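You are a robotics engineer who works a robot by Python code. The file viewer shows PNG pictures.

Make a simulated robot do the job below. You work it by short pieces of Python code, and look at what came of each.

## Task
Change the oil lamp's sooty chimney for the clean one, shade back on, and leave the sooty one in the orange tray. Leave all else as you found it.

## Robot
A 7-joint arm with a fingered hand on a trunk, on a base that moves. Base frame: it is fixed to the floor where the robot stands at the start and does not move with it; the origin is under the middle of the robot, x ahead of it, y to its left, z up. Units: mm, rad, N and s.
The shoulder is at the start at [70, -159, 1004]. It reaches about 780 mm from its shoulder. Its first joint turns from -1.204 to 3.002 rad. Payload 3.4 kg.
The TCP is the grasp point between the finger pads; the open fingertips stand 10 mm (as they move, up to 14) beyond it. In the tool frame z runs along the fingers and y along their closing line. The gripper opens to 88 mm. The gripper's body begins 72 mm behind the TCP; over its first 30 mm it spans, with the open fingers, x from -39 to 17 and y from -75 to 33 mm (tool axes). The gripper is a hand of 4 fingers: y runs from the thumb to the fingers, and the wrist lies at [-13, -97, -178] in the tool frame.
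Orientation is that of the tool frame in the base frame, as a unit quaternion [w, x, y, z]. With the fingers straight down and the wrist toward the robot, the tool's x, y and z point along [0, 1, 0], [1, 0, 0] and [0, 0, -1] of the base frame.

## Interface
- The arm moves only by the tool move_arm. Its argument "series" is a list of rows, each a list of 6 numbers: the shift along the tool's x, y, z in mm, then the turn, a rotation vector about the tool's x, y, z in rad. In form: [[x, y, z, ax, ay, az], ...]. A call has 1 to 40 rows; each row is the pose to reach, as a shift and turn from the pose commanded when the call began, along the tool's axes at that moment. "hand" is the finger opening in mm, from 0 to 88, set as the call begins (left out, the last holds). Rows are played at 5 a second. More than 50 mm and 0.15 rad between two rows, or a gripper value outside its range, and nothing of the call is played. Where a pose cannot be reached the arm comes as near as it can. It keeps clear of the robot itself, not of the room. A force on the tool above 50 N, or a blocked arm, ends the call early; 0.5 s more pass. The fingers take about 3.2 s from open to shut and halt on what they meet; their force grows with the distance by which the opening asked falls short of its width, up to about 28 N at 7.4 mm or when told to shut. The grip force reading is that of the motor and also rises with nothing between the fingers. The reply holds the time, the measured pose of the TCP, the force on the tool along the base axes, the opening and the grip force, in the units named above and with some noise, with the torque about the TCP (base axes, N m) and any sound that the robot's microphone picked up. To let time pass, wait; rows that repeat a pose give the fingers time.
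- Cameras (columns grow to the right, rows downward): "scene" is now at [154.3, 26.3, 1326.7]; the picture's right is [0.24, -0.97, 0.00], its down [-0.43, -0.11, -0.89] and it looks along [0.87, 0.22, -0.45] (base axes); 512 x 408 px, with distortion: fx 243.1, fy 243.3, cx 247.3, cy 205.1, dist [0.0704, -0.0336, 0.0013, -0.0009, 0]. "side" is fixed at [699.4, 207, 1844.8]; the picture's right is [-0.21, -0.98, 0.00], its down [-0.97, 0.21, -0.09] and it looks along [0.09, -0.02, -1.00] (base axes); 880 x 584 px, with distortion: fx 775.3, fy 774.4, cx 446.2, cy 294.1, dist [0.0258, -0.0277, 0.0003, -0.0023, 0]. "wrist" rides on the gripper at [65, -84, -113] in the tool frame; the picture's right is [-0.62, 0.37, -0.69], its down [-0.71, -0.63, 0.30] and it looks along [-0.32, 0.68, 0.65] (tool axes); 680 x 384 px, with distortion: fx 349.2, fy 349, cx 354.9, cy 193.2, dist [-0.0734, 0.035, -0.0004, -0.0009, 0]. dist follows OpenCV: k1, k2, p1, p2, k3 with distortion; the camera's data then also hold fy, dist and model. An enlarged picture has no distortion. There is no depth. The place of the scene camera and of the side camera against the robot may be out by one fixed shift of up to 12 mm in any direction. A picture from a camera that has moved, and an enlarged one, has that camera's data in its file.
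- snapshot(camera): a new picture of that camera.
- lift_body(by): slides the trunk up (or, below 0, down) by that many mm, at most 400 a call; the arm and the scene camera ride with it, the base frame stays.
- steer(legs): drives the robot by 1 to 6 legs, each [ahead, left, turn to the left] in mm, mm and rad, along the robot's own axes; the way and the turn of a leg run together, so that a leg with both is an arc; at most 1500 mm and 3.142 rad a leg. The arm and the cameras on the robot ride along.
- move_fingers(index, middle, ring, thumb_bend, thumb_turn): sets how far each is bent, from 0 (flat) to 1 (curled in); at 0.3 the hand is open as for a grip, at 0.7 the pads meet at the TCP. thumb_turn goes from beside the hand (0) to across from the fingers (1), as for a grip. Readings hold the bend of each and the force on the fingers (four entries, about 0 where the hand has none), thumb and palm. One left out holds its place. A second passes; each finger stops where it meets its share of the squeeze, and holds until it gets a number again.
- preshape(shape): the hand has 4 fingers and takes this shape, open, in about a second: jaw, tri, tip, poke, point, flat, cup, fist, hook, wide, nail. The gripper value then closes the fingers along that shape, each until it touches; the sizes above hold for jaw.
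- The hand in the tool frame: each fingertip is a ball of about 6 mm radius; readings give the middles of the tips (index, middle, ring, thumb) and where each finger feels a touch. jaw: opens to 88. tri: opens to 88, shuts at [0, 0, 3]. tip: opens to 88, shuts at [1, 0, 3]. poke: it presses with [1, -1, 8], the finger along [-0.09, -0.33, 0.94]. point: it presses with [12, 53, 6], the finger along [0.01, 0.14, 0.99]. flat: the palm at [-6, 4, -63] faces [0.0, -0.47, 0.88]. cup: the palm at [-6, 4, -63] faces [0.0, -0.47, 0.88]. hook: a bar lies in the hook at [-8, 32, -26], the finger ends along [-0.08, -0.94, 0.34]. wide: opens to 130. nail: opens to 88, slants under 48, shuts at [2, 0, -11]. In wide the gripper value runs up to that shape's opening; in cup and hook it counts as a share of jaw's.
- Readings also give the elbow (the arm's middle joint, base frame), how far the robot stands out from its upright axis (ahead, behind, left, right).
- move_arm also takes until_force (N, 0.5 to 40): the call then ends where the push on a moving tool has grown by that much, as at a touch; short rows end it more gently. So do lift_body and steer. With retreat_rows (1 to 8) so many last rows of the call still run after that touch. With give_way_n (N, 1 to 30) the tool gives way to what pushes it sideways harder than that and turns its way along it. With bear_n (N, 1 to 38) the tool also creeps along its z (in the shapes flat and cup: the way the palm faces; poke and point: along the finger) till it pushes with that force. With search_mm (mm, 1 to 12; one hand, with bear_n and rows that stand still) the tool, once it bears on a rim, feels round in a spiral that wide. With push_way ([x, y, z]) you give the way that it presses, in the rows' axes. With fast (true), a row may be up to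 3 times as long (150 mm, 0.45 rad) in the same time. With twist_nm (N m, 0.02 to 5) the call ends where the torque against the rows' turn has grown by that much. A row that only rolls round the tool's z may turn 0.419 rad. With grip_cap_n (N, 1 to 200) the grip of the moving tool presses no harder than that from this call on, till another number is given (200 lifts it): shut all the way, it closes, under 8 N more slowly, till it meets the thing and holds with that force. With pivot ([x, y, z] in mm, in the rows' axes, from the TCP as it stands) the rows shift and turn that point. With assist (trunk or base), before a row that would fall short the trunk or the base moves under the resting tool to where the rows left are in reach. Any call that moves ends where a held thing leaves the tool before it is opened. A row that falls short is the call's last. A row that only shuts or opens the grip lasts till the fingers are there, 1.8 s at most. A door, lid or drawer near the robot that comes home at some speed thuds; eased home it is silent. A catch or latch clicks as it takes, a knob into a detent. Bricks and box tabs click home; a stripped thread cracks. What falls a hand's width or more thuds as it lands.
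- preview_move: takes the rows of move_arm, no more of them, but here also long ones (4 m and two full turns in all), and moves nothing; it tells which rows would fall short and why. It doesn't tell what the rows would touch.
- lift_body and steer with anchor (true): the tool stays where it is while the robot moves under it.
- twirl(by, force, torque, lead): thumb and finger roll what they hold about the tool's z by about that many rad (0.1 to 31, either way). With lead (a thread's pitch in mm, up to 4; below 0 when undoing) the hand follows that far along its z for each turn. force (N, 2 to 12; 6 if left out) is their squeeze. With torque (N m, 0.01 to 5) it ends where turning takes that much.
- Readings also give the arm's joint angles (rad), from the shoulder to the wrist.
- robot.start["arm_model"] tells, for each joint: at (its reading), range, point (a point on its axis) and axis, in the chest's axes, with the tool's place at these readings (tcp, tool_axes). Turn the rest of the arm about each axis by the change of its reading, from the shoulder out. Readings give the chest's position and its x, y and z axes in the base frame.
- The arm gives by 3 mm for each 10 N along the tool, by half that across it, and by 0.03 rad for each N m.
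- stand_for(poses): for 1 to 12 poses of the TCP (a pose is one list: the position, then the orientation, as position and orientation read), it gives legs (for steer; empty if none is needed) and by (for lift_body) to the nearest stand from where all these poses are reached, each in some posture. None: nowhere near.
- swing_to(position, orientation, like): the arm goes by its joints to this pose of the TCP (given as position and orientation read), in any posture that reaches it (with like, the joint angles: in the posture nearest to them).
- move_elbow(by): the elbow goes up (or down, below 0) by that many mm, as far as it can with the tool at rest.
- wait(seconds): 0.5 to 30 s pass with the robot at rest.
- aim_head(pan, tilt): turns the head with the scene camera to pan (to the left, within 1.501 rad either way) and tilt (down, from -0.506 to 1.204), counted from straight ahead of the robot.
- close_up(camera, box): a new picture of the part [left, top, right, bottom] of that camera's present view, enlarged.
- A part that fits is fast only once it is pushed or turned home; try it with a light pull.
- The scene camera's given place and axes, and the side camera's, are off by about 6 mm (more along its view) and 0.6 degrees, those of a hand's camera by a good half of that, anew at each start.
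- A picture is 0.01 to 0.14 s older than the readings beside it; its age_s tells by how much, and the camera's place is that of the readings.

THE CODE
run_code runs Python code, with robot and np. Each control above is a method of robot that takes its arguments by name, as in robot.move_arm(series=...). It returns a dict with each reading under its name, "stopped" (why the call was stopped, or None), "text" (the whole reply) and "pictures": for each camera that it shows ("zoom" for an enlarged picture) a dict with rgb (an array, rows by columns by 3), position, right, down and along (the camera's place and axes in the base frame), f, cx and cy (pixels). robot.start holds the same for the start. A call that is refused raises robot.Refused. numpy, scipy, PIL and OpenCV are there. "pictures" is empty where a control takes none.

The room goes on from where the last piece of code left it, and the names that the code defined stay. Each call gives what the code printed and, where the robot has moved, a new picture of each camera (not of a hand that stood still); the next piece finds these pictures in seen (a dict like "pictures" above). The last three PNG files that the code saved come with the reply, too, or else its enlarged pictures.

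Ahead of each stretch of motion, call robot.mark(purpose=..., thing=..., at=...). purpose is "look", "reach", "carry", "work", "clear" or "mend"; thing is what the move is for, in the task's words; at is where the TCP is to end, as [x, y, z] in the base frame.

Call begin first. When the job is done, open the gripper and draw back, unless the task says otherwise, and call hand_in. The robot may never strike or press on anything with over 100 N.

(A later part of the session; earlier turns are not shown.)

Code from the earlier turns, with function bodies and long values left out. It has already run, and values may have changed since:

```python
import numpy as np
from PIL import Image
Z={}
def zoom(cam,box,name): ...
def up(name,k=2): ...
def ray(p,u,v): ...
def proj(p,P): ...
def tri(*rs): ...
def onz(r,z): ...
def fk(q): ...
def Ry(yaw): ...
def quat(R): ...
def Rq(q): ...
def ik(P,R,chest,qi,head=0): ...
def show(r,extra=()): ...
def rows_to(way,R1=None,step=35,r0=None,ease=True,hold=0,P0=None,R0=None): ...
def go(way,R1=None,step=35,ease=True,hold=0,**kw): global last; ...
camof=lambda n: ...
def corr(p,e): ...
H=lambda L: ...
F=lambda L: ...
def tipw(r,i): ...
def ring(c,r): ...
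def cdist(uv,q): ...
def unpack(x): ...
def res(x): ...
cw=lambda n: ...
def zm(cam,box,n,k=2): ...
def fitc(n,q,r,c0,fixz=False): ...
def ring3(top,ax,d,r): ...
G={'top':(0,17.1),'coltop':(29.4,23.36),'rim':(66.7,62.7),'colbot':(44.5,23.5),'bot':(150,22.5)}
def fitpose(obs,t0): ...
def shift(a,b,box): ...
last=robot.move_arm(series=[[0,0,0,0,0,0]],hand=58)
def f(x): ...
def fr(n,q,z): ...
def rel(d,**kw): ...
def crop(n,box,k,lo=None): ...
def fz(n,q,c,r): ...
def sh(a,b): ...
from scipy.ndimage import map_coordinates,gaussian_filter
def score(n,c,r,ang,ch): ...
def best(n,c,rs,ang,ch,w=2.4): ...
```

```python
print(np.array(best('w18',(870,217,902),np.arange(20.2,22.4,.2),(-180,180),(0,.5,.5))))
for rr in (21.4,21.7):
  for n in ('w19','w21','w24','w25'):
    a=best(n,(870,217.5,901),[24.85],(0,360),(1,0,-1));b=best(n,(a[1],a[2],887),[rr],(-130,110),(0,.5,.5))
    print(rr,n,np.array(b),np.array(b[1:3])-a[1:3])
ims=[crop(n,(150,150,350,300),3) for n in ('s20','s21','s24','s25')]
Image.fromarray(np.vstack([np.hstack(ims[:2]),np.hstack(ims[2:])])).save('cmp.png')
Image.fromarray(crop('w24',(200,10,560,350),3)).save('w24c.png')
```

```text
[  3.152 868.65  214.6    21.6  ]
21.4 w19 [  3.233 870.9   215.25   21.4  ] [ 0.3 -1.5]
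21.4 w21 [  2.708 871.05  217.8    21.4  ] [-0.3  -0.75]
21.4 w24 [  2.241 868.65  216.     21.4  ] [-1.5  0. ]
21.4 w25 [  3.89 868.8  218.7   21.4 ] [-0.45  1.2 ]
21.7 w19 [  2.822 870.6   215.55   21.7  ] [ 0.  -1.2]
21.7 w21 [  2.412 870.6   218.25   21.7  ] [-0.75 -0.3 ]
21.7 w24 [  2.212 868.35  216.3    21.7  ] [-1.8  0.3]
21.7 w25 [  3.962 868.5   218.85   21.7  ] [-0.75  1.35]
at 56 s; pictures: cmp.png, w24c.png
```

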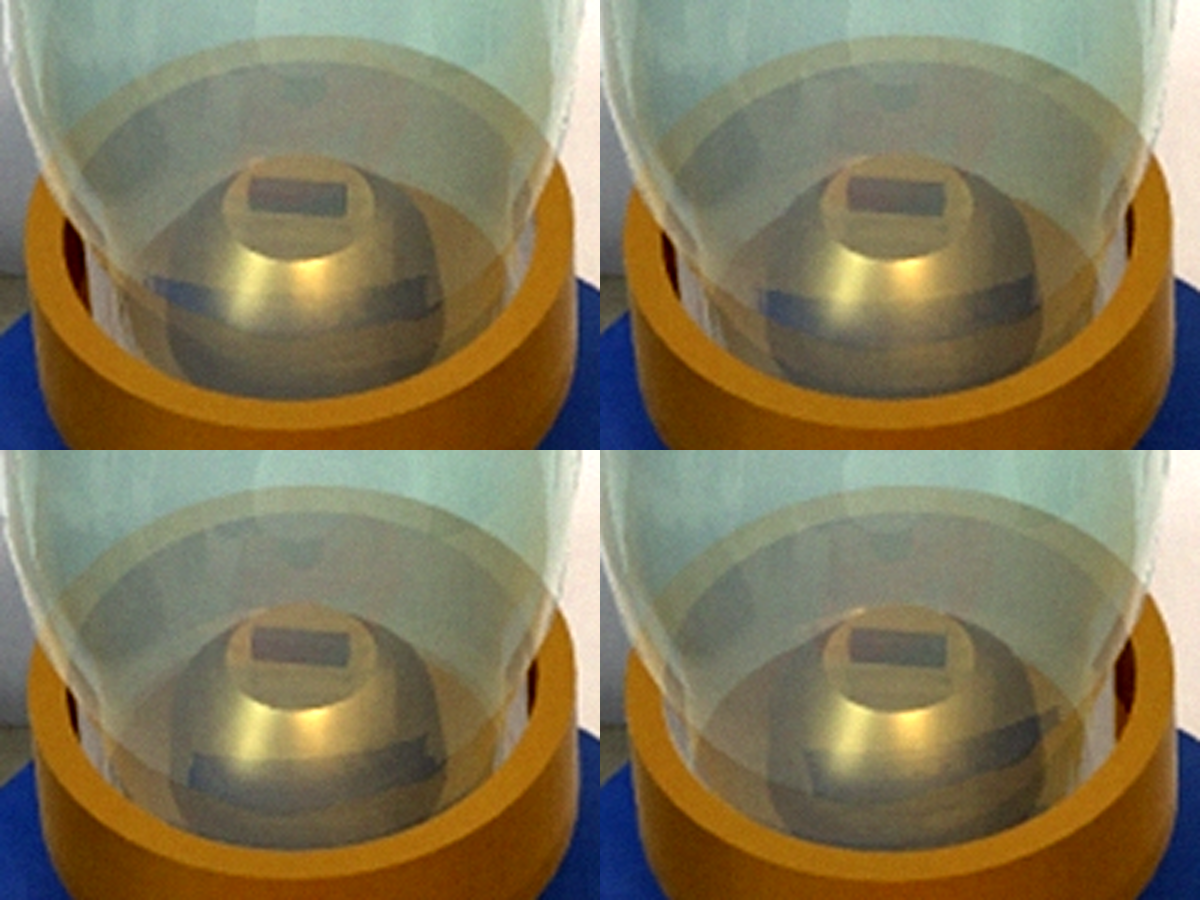

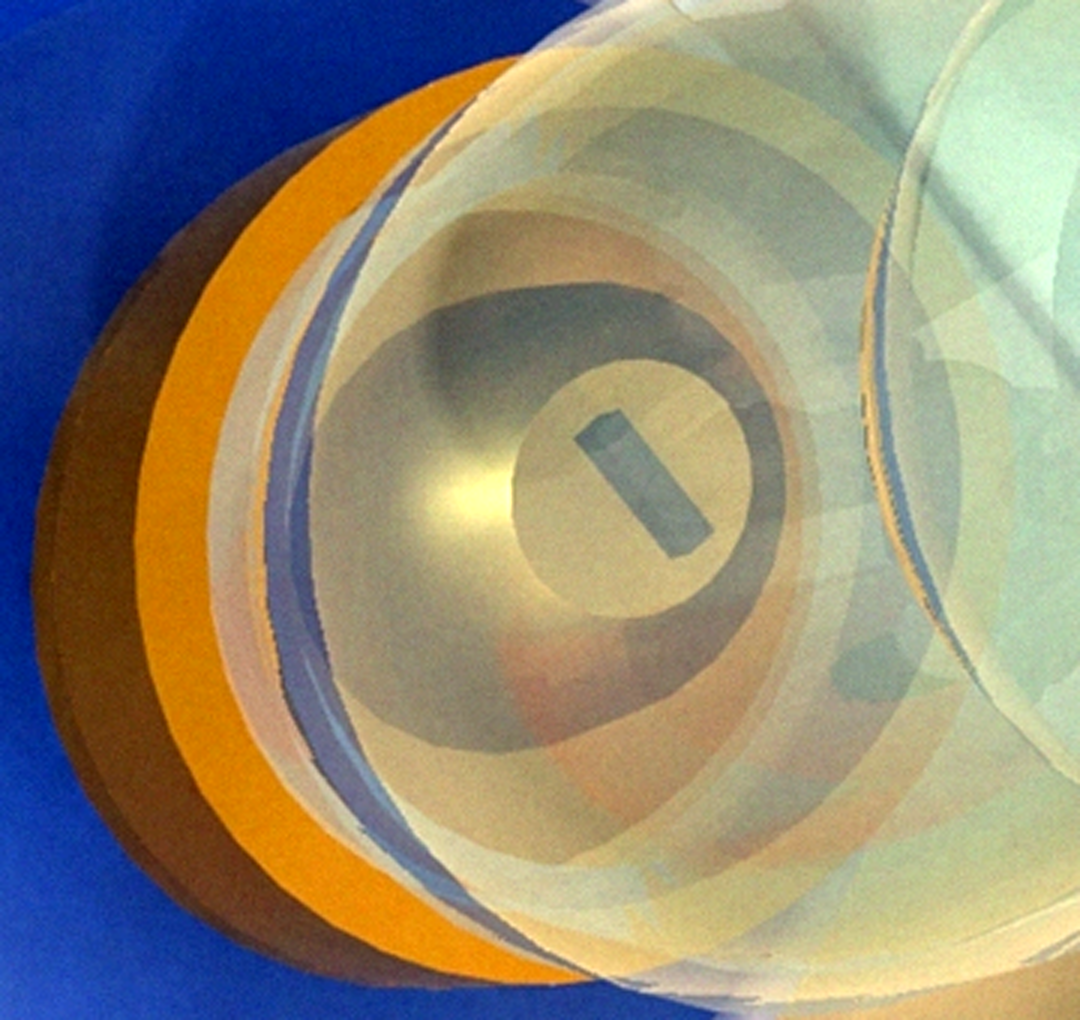

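```python
robot.mark(purpose='carry',thing='clean chimney',at=[875,218,1020])
rel([(0.6,-0.7,-0.5),(0.6,-0.7,-2.6)],step=1.4,ease=False)
robot.mark(purpose='clear',thing='clean chimney',at=[873,218,1065])
last=robot.move_arm(series=[[0,0,0,0,0,0]],hand=68);show(last);V11=last
zm('wrist',[130,150,460,384],'w26');zm('scene',[190,140,280,230],'s26');zm('scene',[195,220,295,310],'s27')
```

```text
stopped: None
  time 57.3
  position [874.4, 217.1, 1020.9]
  orientation [0.001, 0.706, 0.708, 0.001]
  ft_force [0.3, 0.4, 0.9]
  wrist_torque [0.01, 0.0, -0.02]
  opening 24.0
  grip_force 19.6
  finger forces [9.2, 9.3, 0.0, 0.1, 19.1, 0.0]
  fingertips [[7.5, 17.2, 3.3], [-8.1, 17.9, 3.1], [-21.2, -3.3, -55.6], [-0.6, -21.8, 2.0]]
  joint angles [2.025, 0.25, 0.997, 1.159, 1.646, 0.929, -2.203]
  elbow [544.4, 31.2, 1242.6]
  chest position [217.6, 233.8, 1133.9]
stopped: None
  time 58.8
  position [874.2, 217.9, 1020.6]
  orientation [0.001, 0.706, 0.708, 0.001]
  ft_force [-0.8, -0.2, 0.3]
  wrist_torque [0.01, 0.01, -0.01]
  opening 70.6
  grip_force 0.0
  finger forces [0.0, 0.0, 0.1, 0.0, 0.0, 0.1]
  fingertips [[7.5, 39.8, 3.0], [-6.8, 40.8, 4.1], [-20.6, -5.7, -46.9], [-0.5, -40.7, 3.1]]
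  joint angles [2.023, 0.25, 0.995, 1.159, 1.644, 0.927, -2.201]
w26 555.0 439.1 70.2 (385, 680, 3)
s26 1110.6 311.5 296.0 (410, 512, 3)
s27 1123.1 266.4 -68.3 (410, 512, 3)
at 59 s; pictures: scene, wrist, side, w26.png, s26.png, s27.png
```

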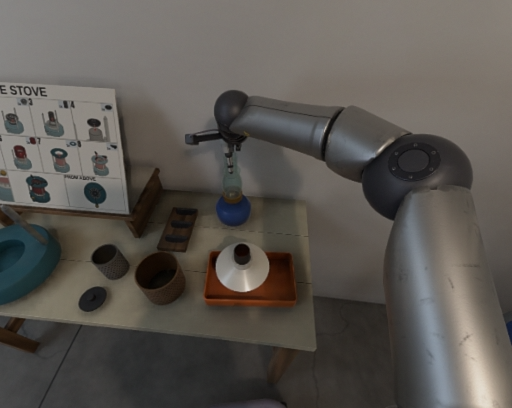

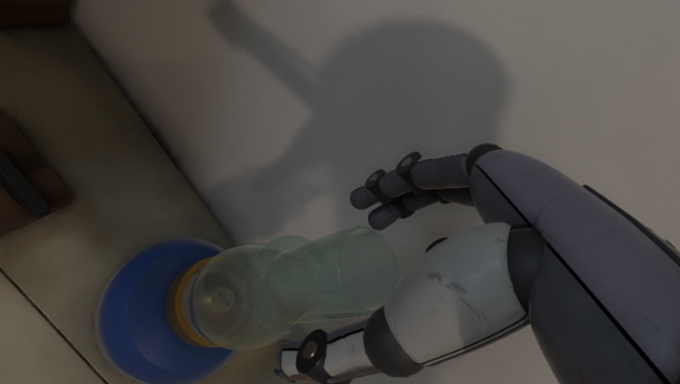

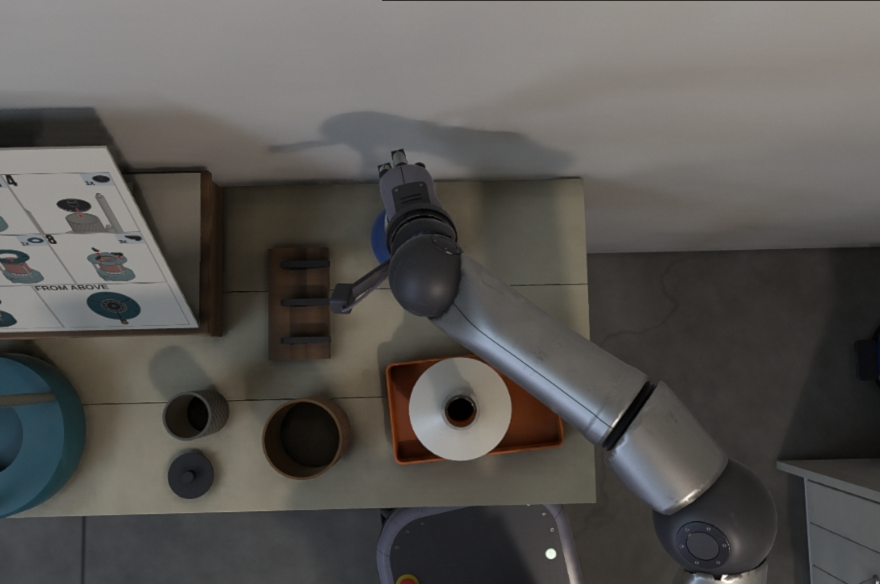

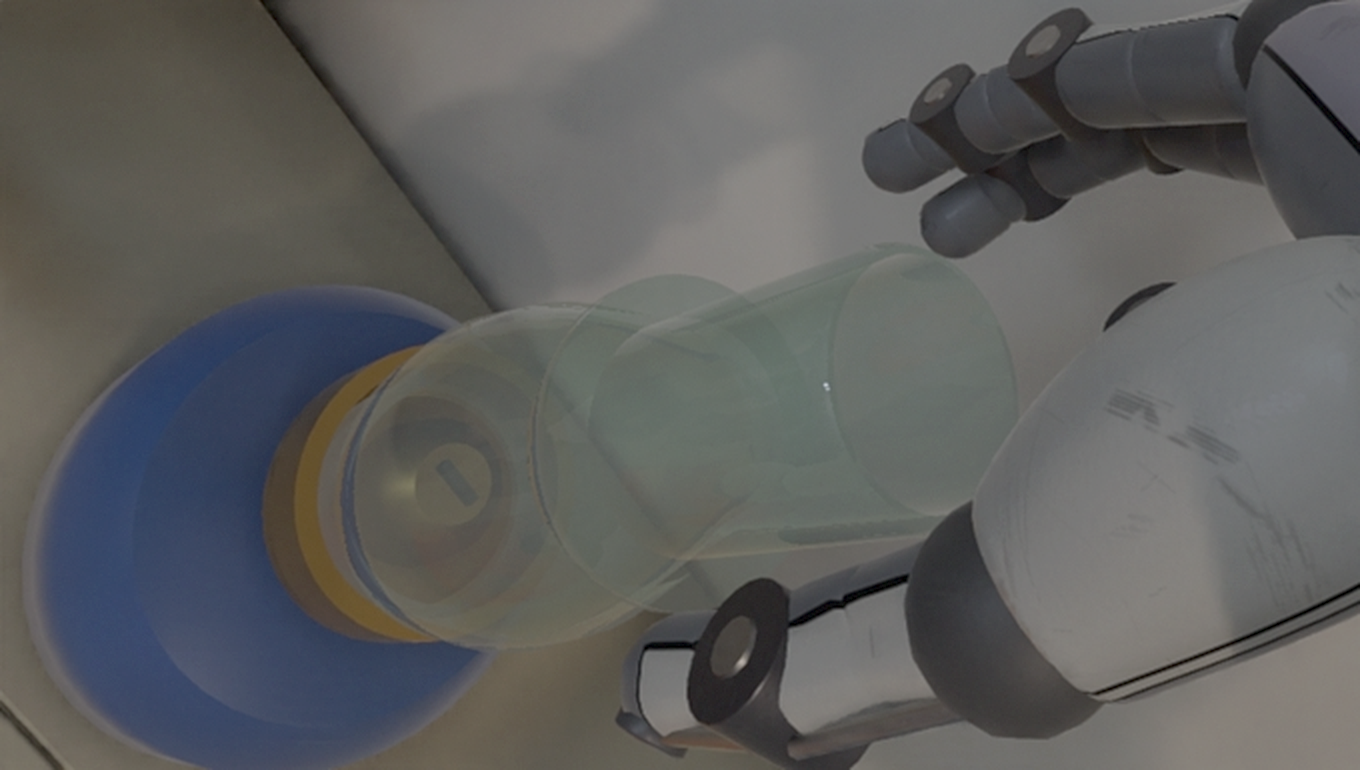

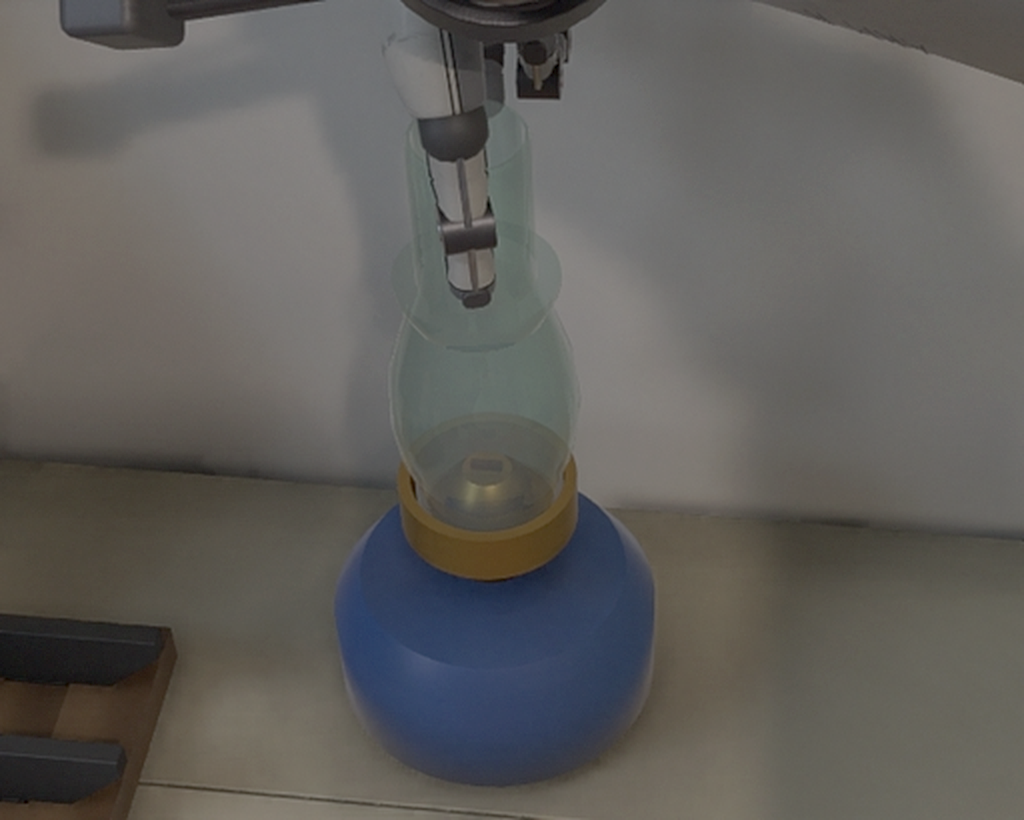

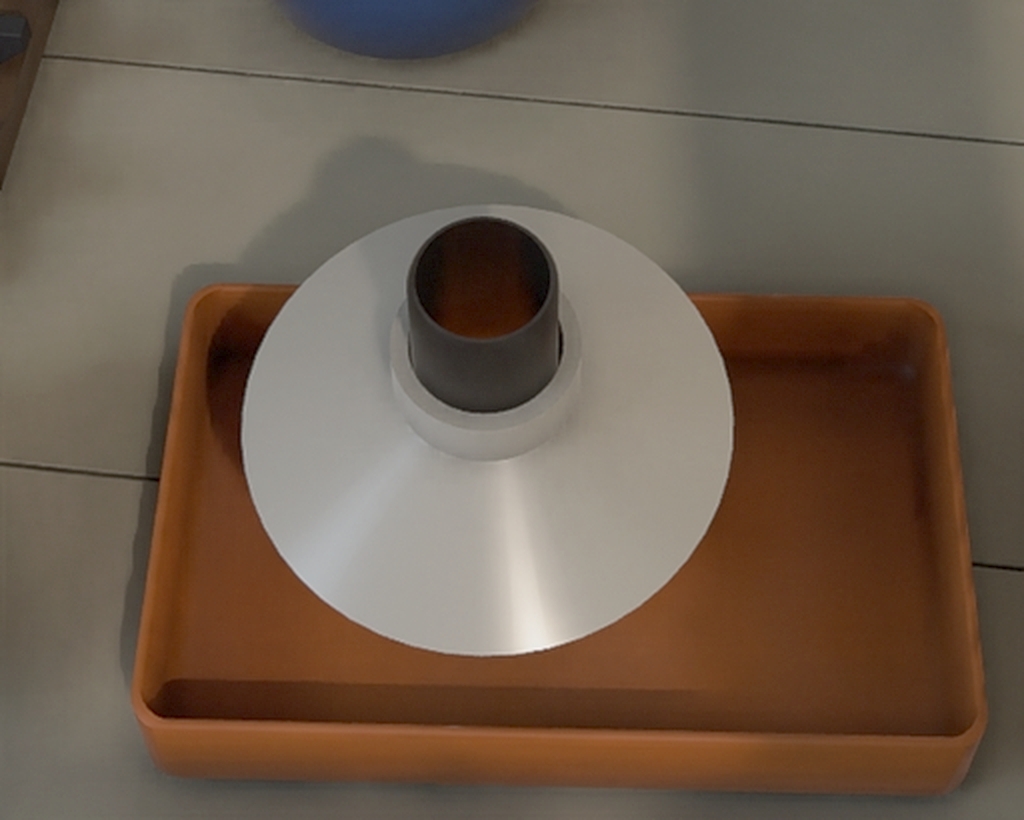

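```python
R=Rq(V11['orientation']);P=np.array(V11['position'])
def tool_on_x(n,uv,x):
    o,d=ray(cw(n),*H(uv));o=R.T@(o-P);d=R.T@d;return (o+d*(x-o[0])/d[0]).round(1)
print('DIP',tool_on_x('w26',(1146,316),-14.5),'edge',tool_on_x('w26',(1104,332),-14.5),'PIP',tool_on_x('w26',(1160,168),-28), tool_on_x('w26',(1140,140),-21))
o27=[('s27','rim',H([(241,425),(734,425),(490,657),(490,204),(297,285),(690,295)])),('s27','top',H([(484,216),(411,277),(557,277),(484,342)]))]
print(fitc('s27',o27[0][2],63.3,[640,205,889.3],True),fitc('s27',o27[1][2],17.2,[640,205,956.9],True))
q26=H([(900,245),(840,296),(826,385),(843,455),(890,508),(1018,400),(997,318),(950,262)])
print(fitc('w26',q26,17.2,[870,217,1037.4]),fitc('w26',q26,17.2,[870,217,1037.4],True))
```

```text
DIP [-14.5  12.3 -36.1] edge [-14.5  11.1 -30. ] PIP [-28.   64.7 -17.7] [-21.   64.3 -18.1]
(array([639.1, 204.6]), np.float64(0.87)) (array([638.8, 204.8]), np.float64(0.32))
(array([ 868.2,  216.9, 1038.3]), np.float64(0.76)) (array([868.9, 216.4]), np.float64(0.87))
at 59 s; pictures: none, as the robot has not moved
```

```python
robot.mark(purpose='reach',thing='shade',at=[641.5,206.5,923.5])
go([(873,218,1052),(860,217,1068),(800,215,1068),(700,209,1030),(650,207,1000),(643,206.5,980)],Ry(0),38)
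last=robot.preshape(shape='jaw');show(last)
go([(641.5,206.5,965),(641.5,206.5,930)],Ry(0),12,hand=68,hold=1)
V12=last
zm('wrist',[130,150,460,384],'w28');zm('scene',[195,220,295,310],'s28')
```

```text
stopped: None
  time 62.4
  position [643.0, 207.9, 978.9]
  orientation [-0.002, 0.708, 0.706, 0.001]
  ft_force [0.4, -0.2, 0.1]
  wrist_torque [-0.01, 0.01, -0.01]
  opening 70.6
  grip_force 0.1
  finger forces [0.0, 0.1, 0.0, 0.1, 0.0, 0.0]
  fingertips [[7.5, 39.8, 3.0], [-6.8, 40.8, 4.1], [-20.8, -5.4, -45.9], [-0.5, -40.7, 3.1]]
  joint angles [2.386, 0.543, 0.871, 2.299, 1.251, 1.028, -1.339]
  elbow [474.5, -47.2, 1304.4]
  chest position [217.1, 234.5, 1132.0]
stopped: None
  time 63.3
  position [643.0, 207.9, 978.9]
  orientation [-0.002, 0.708, 0.706, 0.001]
  ft_force [0.4, -0.1, 0.4]
  wrist_torque [-0.01, -0.03, 0.01]
  opening 83.0
  grip_force 0.0
  finger forces [0.1, 0.1, 0.1, 0.1, 0.0, 0.1]
  fingertips [[5.6, 48.6, 1.7], [-9.5, 49.3, 3.3], [-24.3, 42.9, 0.7], [0.4, -49.5, 1.4]]
  joint angles [2.386, 0.543, 0.871, 2.299, 1.251, 1.028, -1.339]
stopped: None
  time 65.0
  position [641.9, 206.2, 932.3]
  orientation [0.0, 0.706, 0.708, -0.002]
  ft_force [0.0, 0.3, -0.1]
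  wrist_torque [0.01, -0.04, 0.0]
  opening 68.8
  grip_force 0.1
  finger forces [0.1, 0.1, 0.0, 0.1, 0.1, 0.1]
  fingertips [[5.0, 38.8, 4.3], [-9.0, 39.7, 2.8], [-23.1, 40.4, 0.4], [0.0, -40.7, 2.9]]
  joint angles [2.272, 0.499, 0.801, 2.307, 1.061, 1.011, -1.206]
  elbow [495.5, -35.1, 1283.1]
  chest position [217.2, 234.5, 1132.0]
w28 555.0 439.1 70.2 (385, 680, 3)
s28 1123.1 266.4 -68.3 (410, 512, 3)
at 65 s; pictures: scene, wrist, side, w28.png, s28.png
```

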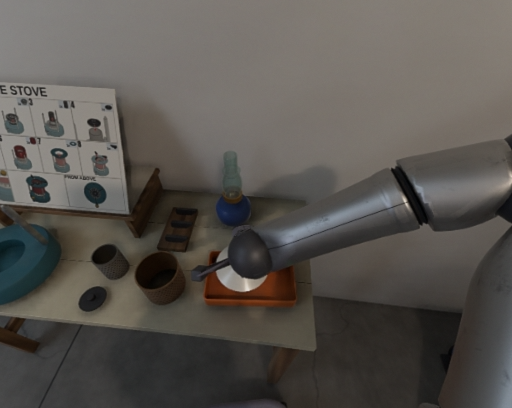

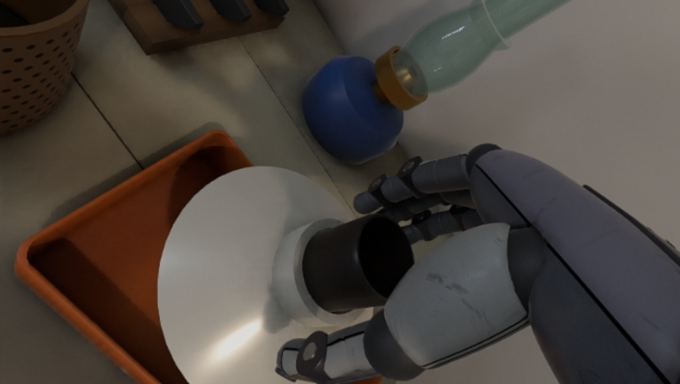

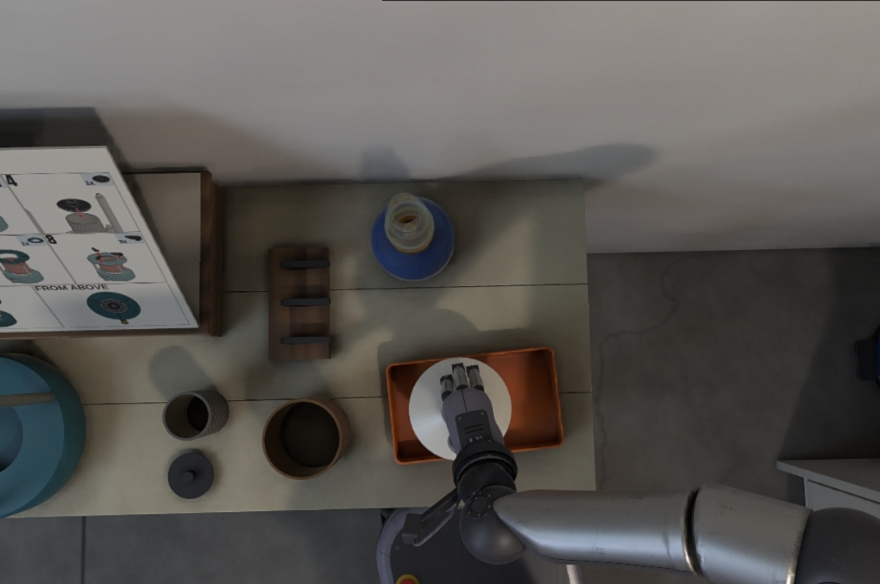

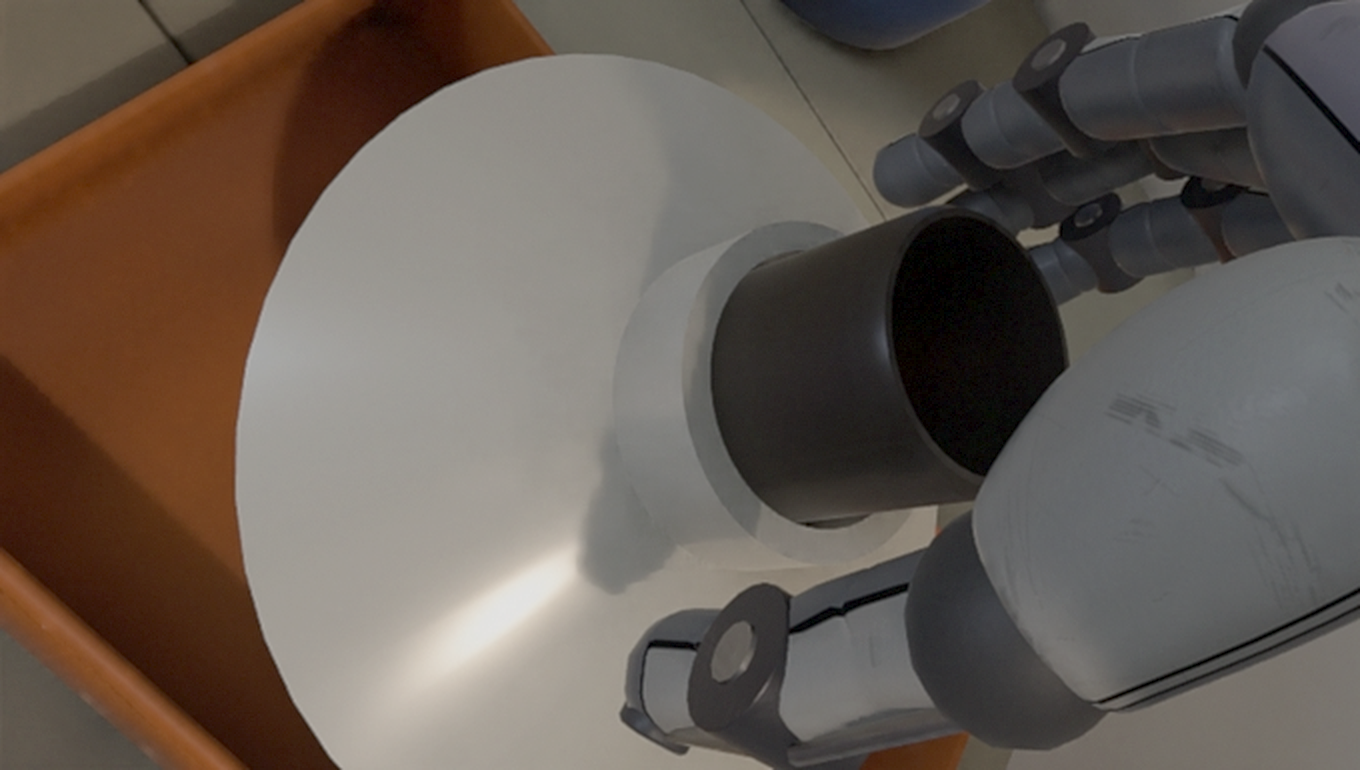

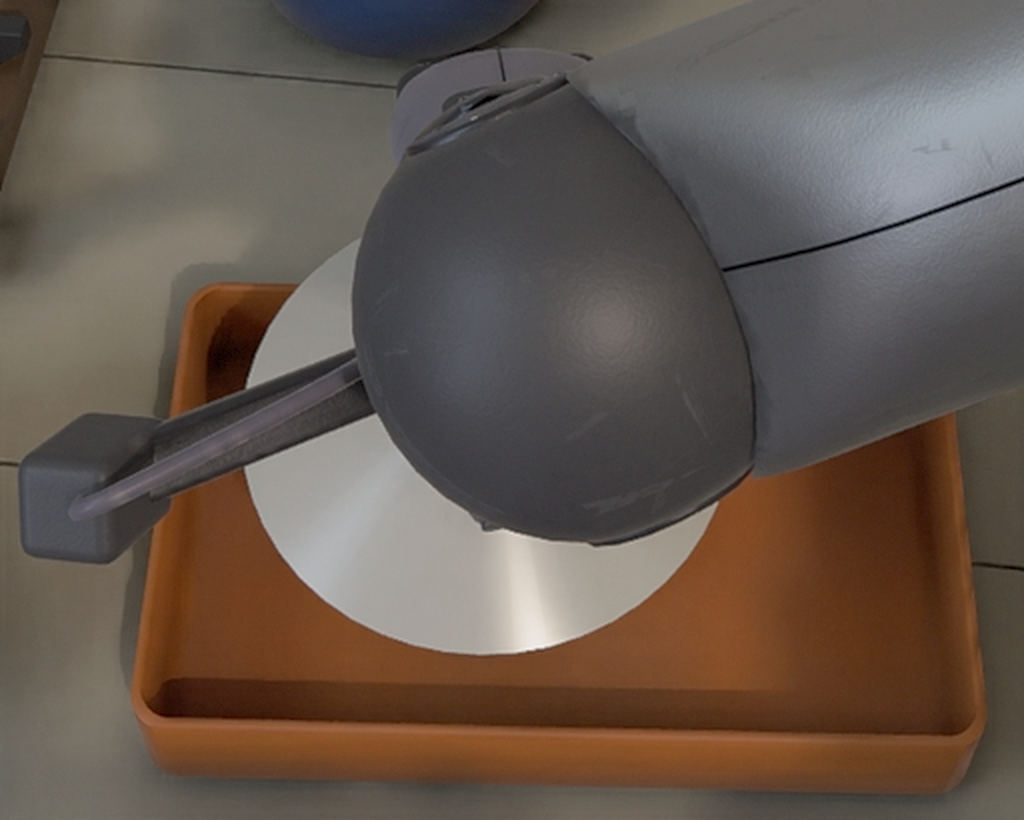

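```python
G.update({'top':(0,17.23),'coltop':(29.8,23.7),'rim':(67.5,63.4),'colbot':(45.2,23.7)})
o28=[('w28','rim',H([(590,54),(440,91),(330,185),(262,310),(234,470),(258,625),(332,767),(720,82),(810,150),(938,515)])),
('w28','top',H([(948,207),(895,265),(886,345),(903,410),(940,462),(1068,360),(1045,280),(1000,226)])),
('w28','coltop',H([(682,375),(705,282),(795,221),(700,465),(760,540),(835,564),(890,540)])),
('w28','colbot',H([(613,400),(640,300),(635,490),(700,555)]))]
x=fitpose(o28,[640,205,957])
for n,k,q in o28: print(k,fitc(n,q,G[k][1],[640,205,957-G[k][0]]))
print(V12['position'])
```

```text
top [639.8 204.8 956.9] tilt [0.003 0.005] bottom [639.5 204.1 806.9] rms 0.9 sd [0.17  0.167 0.209 0.003 0.003]
rim (array([639.2, 204.3, 890.2]), np.float64(0.5))
top (array([640.8, 204.2, 955.9]), np.float64(0.72))
coltop (array([640.3, 204.1, 926.2]), np.float64(0.46))
colbot (array([642. , 202.9, 906.5]), np.float64(0.16))
[641.9, 206.2, 932.3]
at 65 s; pictures: none, as the robot has not moved
```

```python
rel([(0.2,0,-9.3)],step=6,ease=False,hand=33,grip_cap_n=13,hold=10)
print(last['text']);V13=last
zm('wrist',[130,150,460,384],'w29');zm('scene',[195,220,295,310],'s29')
```

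```text
stopped: None
  time 67.5
  position [641.9, 205.0, 923.6]
  orientation [0.0, 0.706, 0.708, -0.002]
  ft_force [1.5, 0.5, 0.8]
  wrist_torque [0.0, -0.01, 0.0]
  opening 37.1
  grip_force 13.2
  finger forces [7.9, 4.3, 0.0, 0.0, 11.8, 0.0]
  fingertips [[5.1, 26.0, 5.2], [-9.7, 25.2, 4.1], [-22.6, 18.9, 0.1], [-0.7, -26.9, 2.9]]
  joint angles [2.248, 0.489, 0.791, 2.302, 1.026, 1.011, -1.18]
  elbow [500.5, -35.0, 1277.1]
  chest position [217.1, 234.5, 1132.0]
time: 67.5
position: [641.9, 205.0, 923.6]
orientation: [0.0, 0.706, 0.708, -0.002]
ft_force: [1.5, 0.5, 0.8]
mean force: [0.29, 0.0, 0.39]
wrist_torque: [0.0, -0.01, 0.0]
opening: 37.1
grip_force: 13.2
shape: jaw
bend: [0.52, 0.53, 0.59, 0.54, 1.0]
finger forces: [7.9, 4.3, 0.0, 0.0, 11.8, 0.0]
fingertips: [[5.1, 26.0, 5.2], [-9.7, 25.2, 4.1], [-22.6, 18.9, 0.1], [-0.7, -26.9, 2.9]]
touch: [[5.3, 22.8, 3.6], [-7.9, 21.7, 4.4], -, [0.5, -23.1, 1.9]]
joint angles: [2.248, 0.489, 0.791, 2.302, 1.026, 1.011, -1.18]
elbow: [500.5, -35.0, 1277.1]
joints allow a turn about the tool's z of: [5.585, -0.873]
trunk travel left (down, up): [-756.0, 84.0]
robot x, y, heading: [218.7, 231.9, 0.003]
stands out: [480.0, 253.0, 260.0, 346.0]
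chest position: [217.1, 234.5, 1132.0]
chest axes: [[1.0, 0.0043, -0.0006], [-0.0043, 1.0, 0.0009], [0.0006, -0.0009, 1.0]]
head pan, tilt: [-0.099, 0.848]
w29 555.0 439.1 70.2 (385, 680, 3)
s29 1123.1 266.4 -68.3 (410, 512, 3)
at 68 s; pictures: scene, wrist, side, w29.png, s29.png
```

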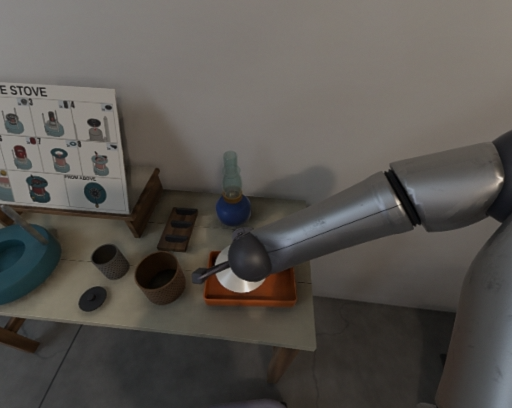

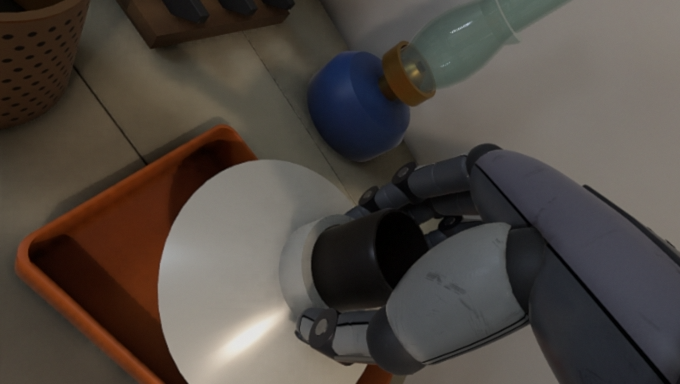

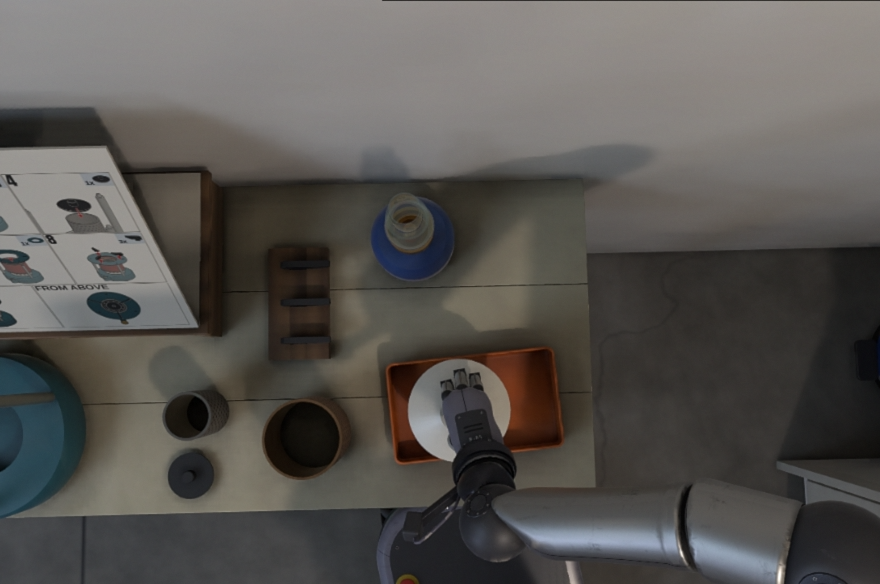

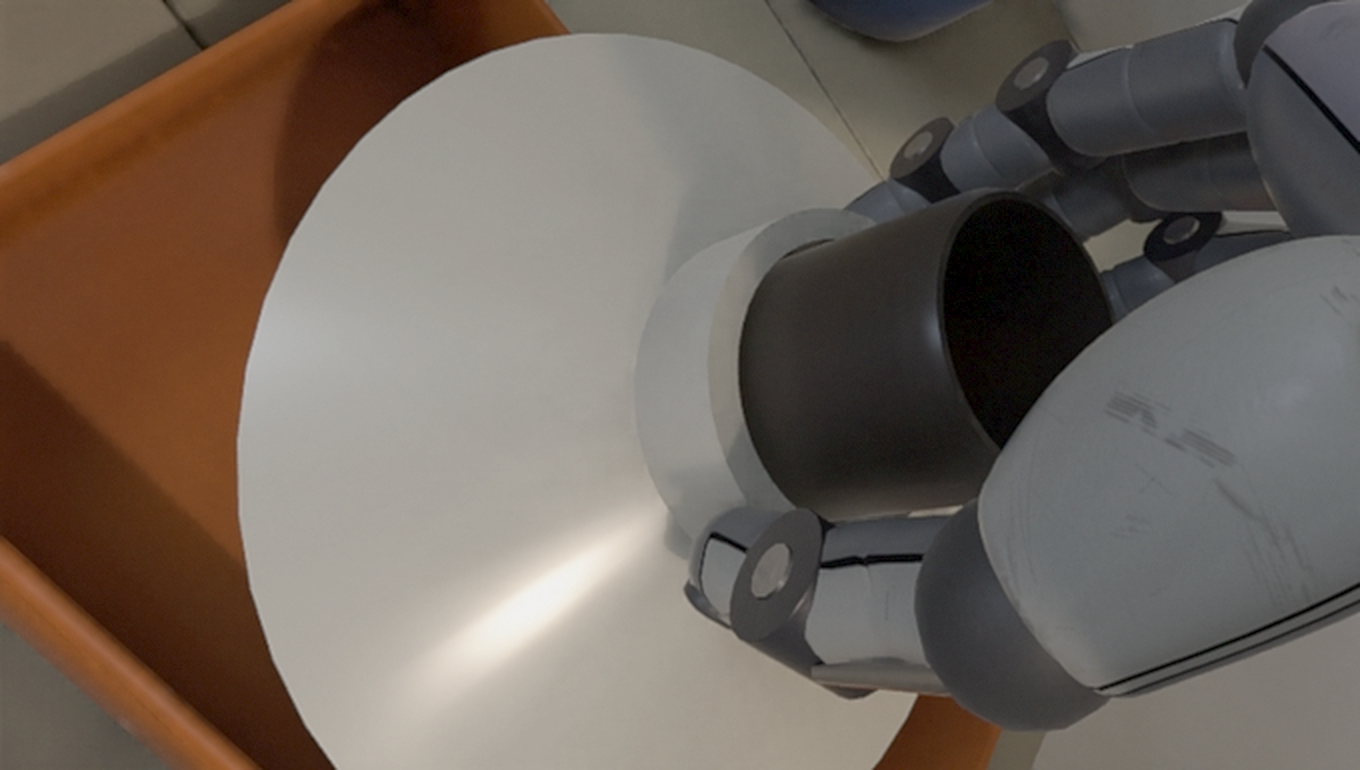

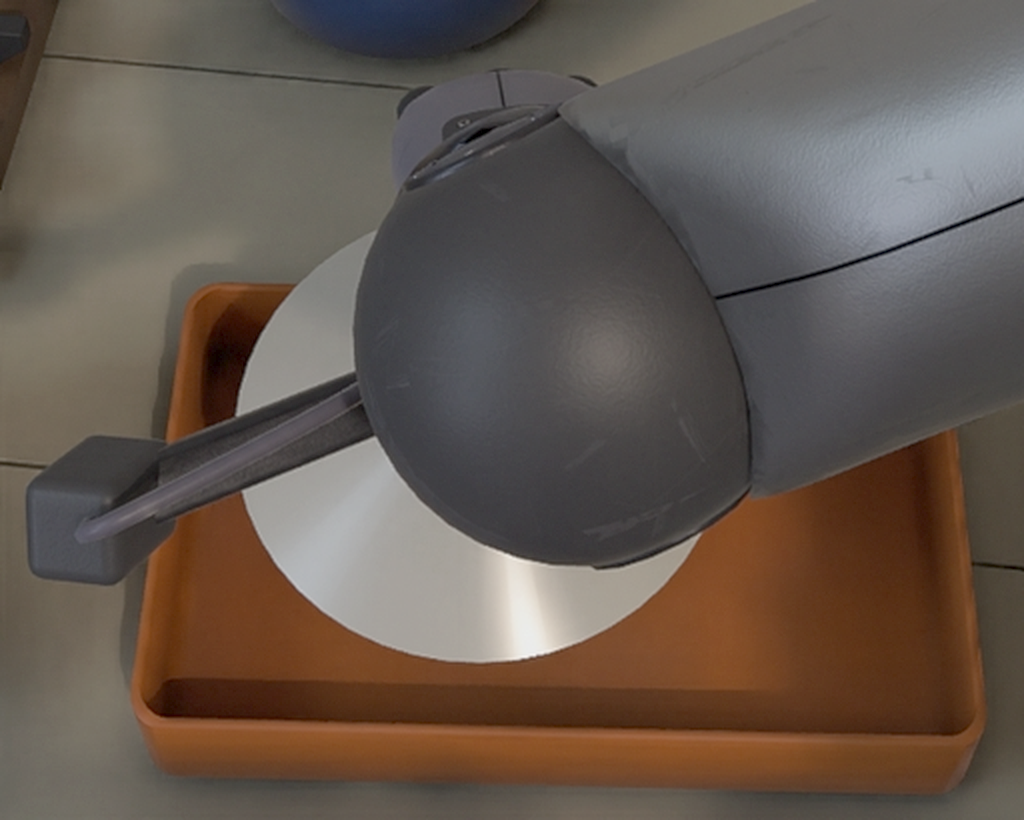

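```python
robot.mark(purpose='carry',thing='shade',at=[872,218,1004])
rel([(0.3,-0.3,16)],step=5)
zm('wrist',[130,150,460,384],'w30')
```

```text
stopped: None
  time 68.9
  position [641.2, 204.9, 939.3]
  orientation [0.0, 0.706, 0.708, -0.002]
  ft_force [-0.3, -0.1, -0.2]
  wrist_torque [0.01, 0.02, -0.01]
  opening 37.1
  grip_force 12.5
  finger forces [8.1, 4.7, 0.0, 0.1, 12.4, 0.1]
  fingertips [[5.1, 26.0, 5.2], [-9.4, 25.0, 3.0], [-22.6, 18.9, 0.1], [1.3, -27.1, 3.5]]
  joint angles [2.299, 0.508, 0.803, 2.313, 1.087, 1.007, -1.223]
  elbow [489.2, -38.8, 1287.8]
  chest position [217.1, 234.4, 1132.0]
w30 555.0 439.1 70.2 (385, 680, 3)
at 69 s; pictures: scene, wrist, side, w30.png
```

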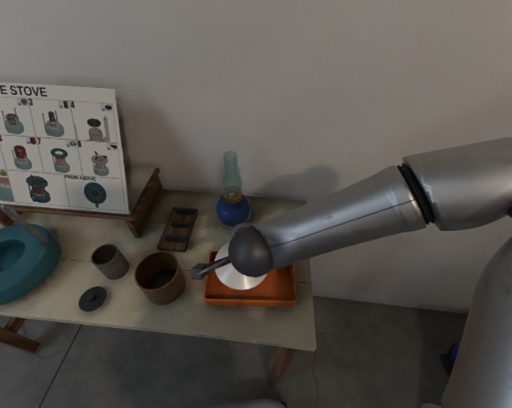

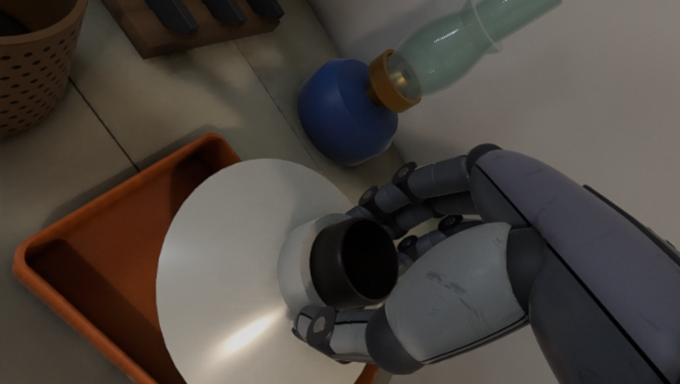

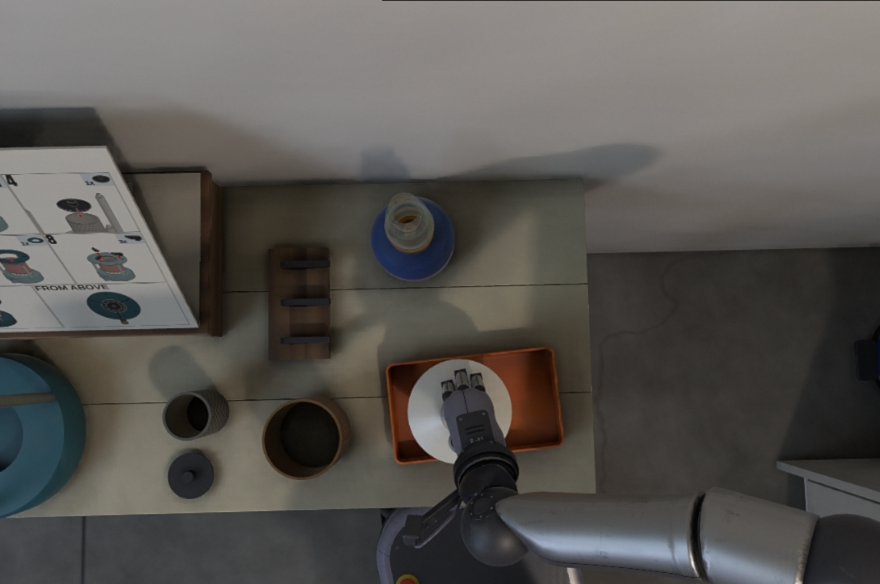

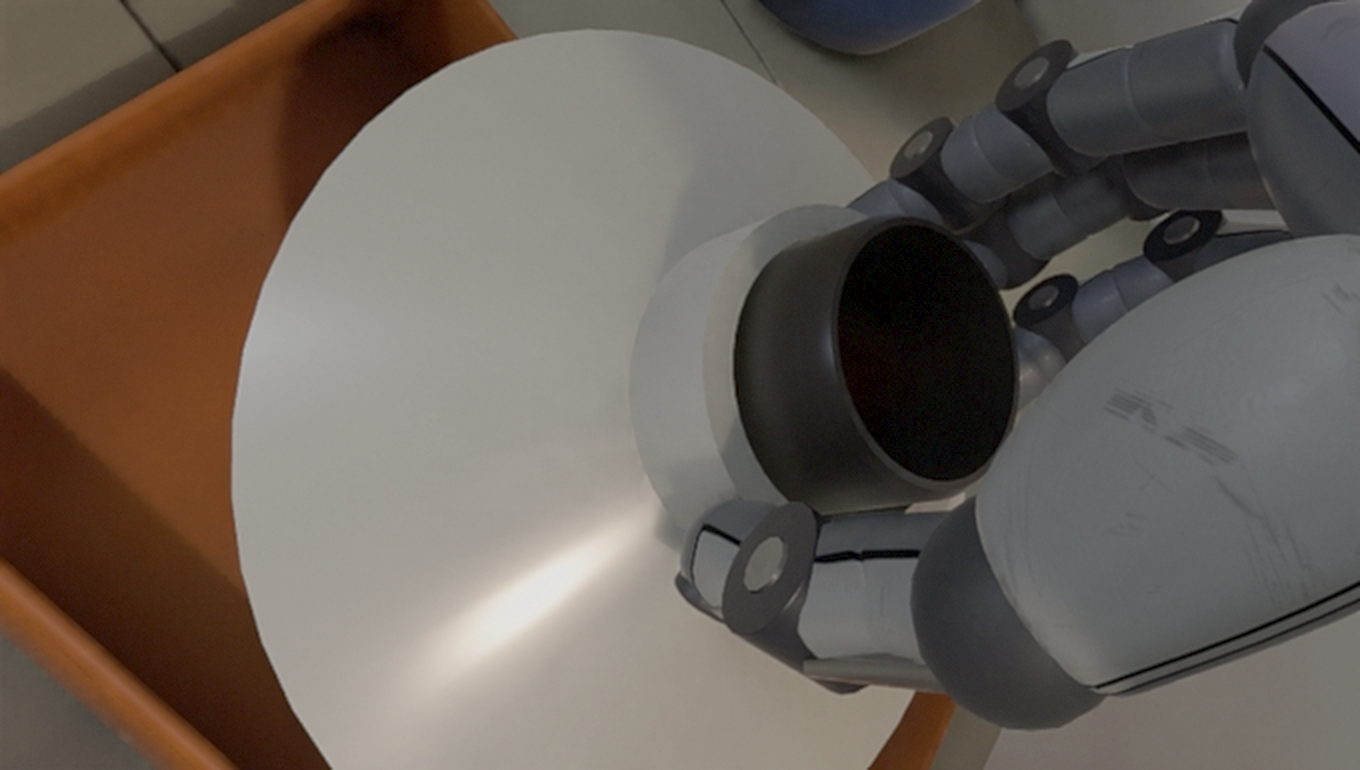

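```python
P0=np.array(last['position']);R0=Rq(last['orientation'])
W=[(641.7,204.8,z) for z in (942,947,953,959,965,971,977,984,993,1005)]+[(644,205,1020),(652,205.5,1038),(668,206.5,1056),(692,208,1073),(722,209.5,1086),(755,211,1094),(788,213,1098),(817,214.5,1098),(841,216,1096),(858,217,1092),(868,217.3,1087),(872,217.5,1080),(872.5,217.5,1074),(872.5,217.5,1071),(872.5,217.5,1071)]
last=robot.move_arm(series=[[*map(float,R0.T@(np.array(w)-P0)),0,0,0] for w in W]);show(last);V14=last
print([l for l in last['text'].split('\n') if 'sound' in l or 'heard' in l])
zm('wrist',[70,140,430,384],'w31');zm('scene',[190,125,280,220],'s31')
```

```text
stopped: None
  time 74.8
  position [874.9, 217.7, 1069.5]
  orientation [0.0, 0.706, 0.708, -0.003]
  ft_force [0.0, 0.3, -0.5]
  wrist_torque [0.03, 0.0, -0.01]
  opening 37.1
  grip_force 12.9
  finger forces [7.6, 5.8, 0.1, 0.1, 12.1, 0.0]
  fingertips [[5.1, 26.0, 5.2], [-9.4, 25.0, 3.0], [-22.6, 18.9, 0.1], [-1.0, -27.2, 2.5]]
  joint angles [2.087, 0.23, 1.028, 1.086, 1.737, 1.014, -2.299]
[]
w31 530.4 506.0 83.4 (385, 680, 3)
s31 1054.4 308.7 345.0 (410, 512, 3)
at 75 s; pictures: scene, wrist, side, w31.png, s31.png
```

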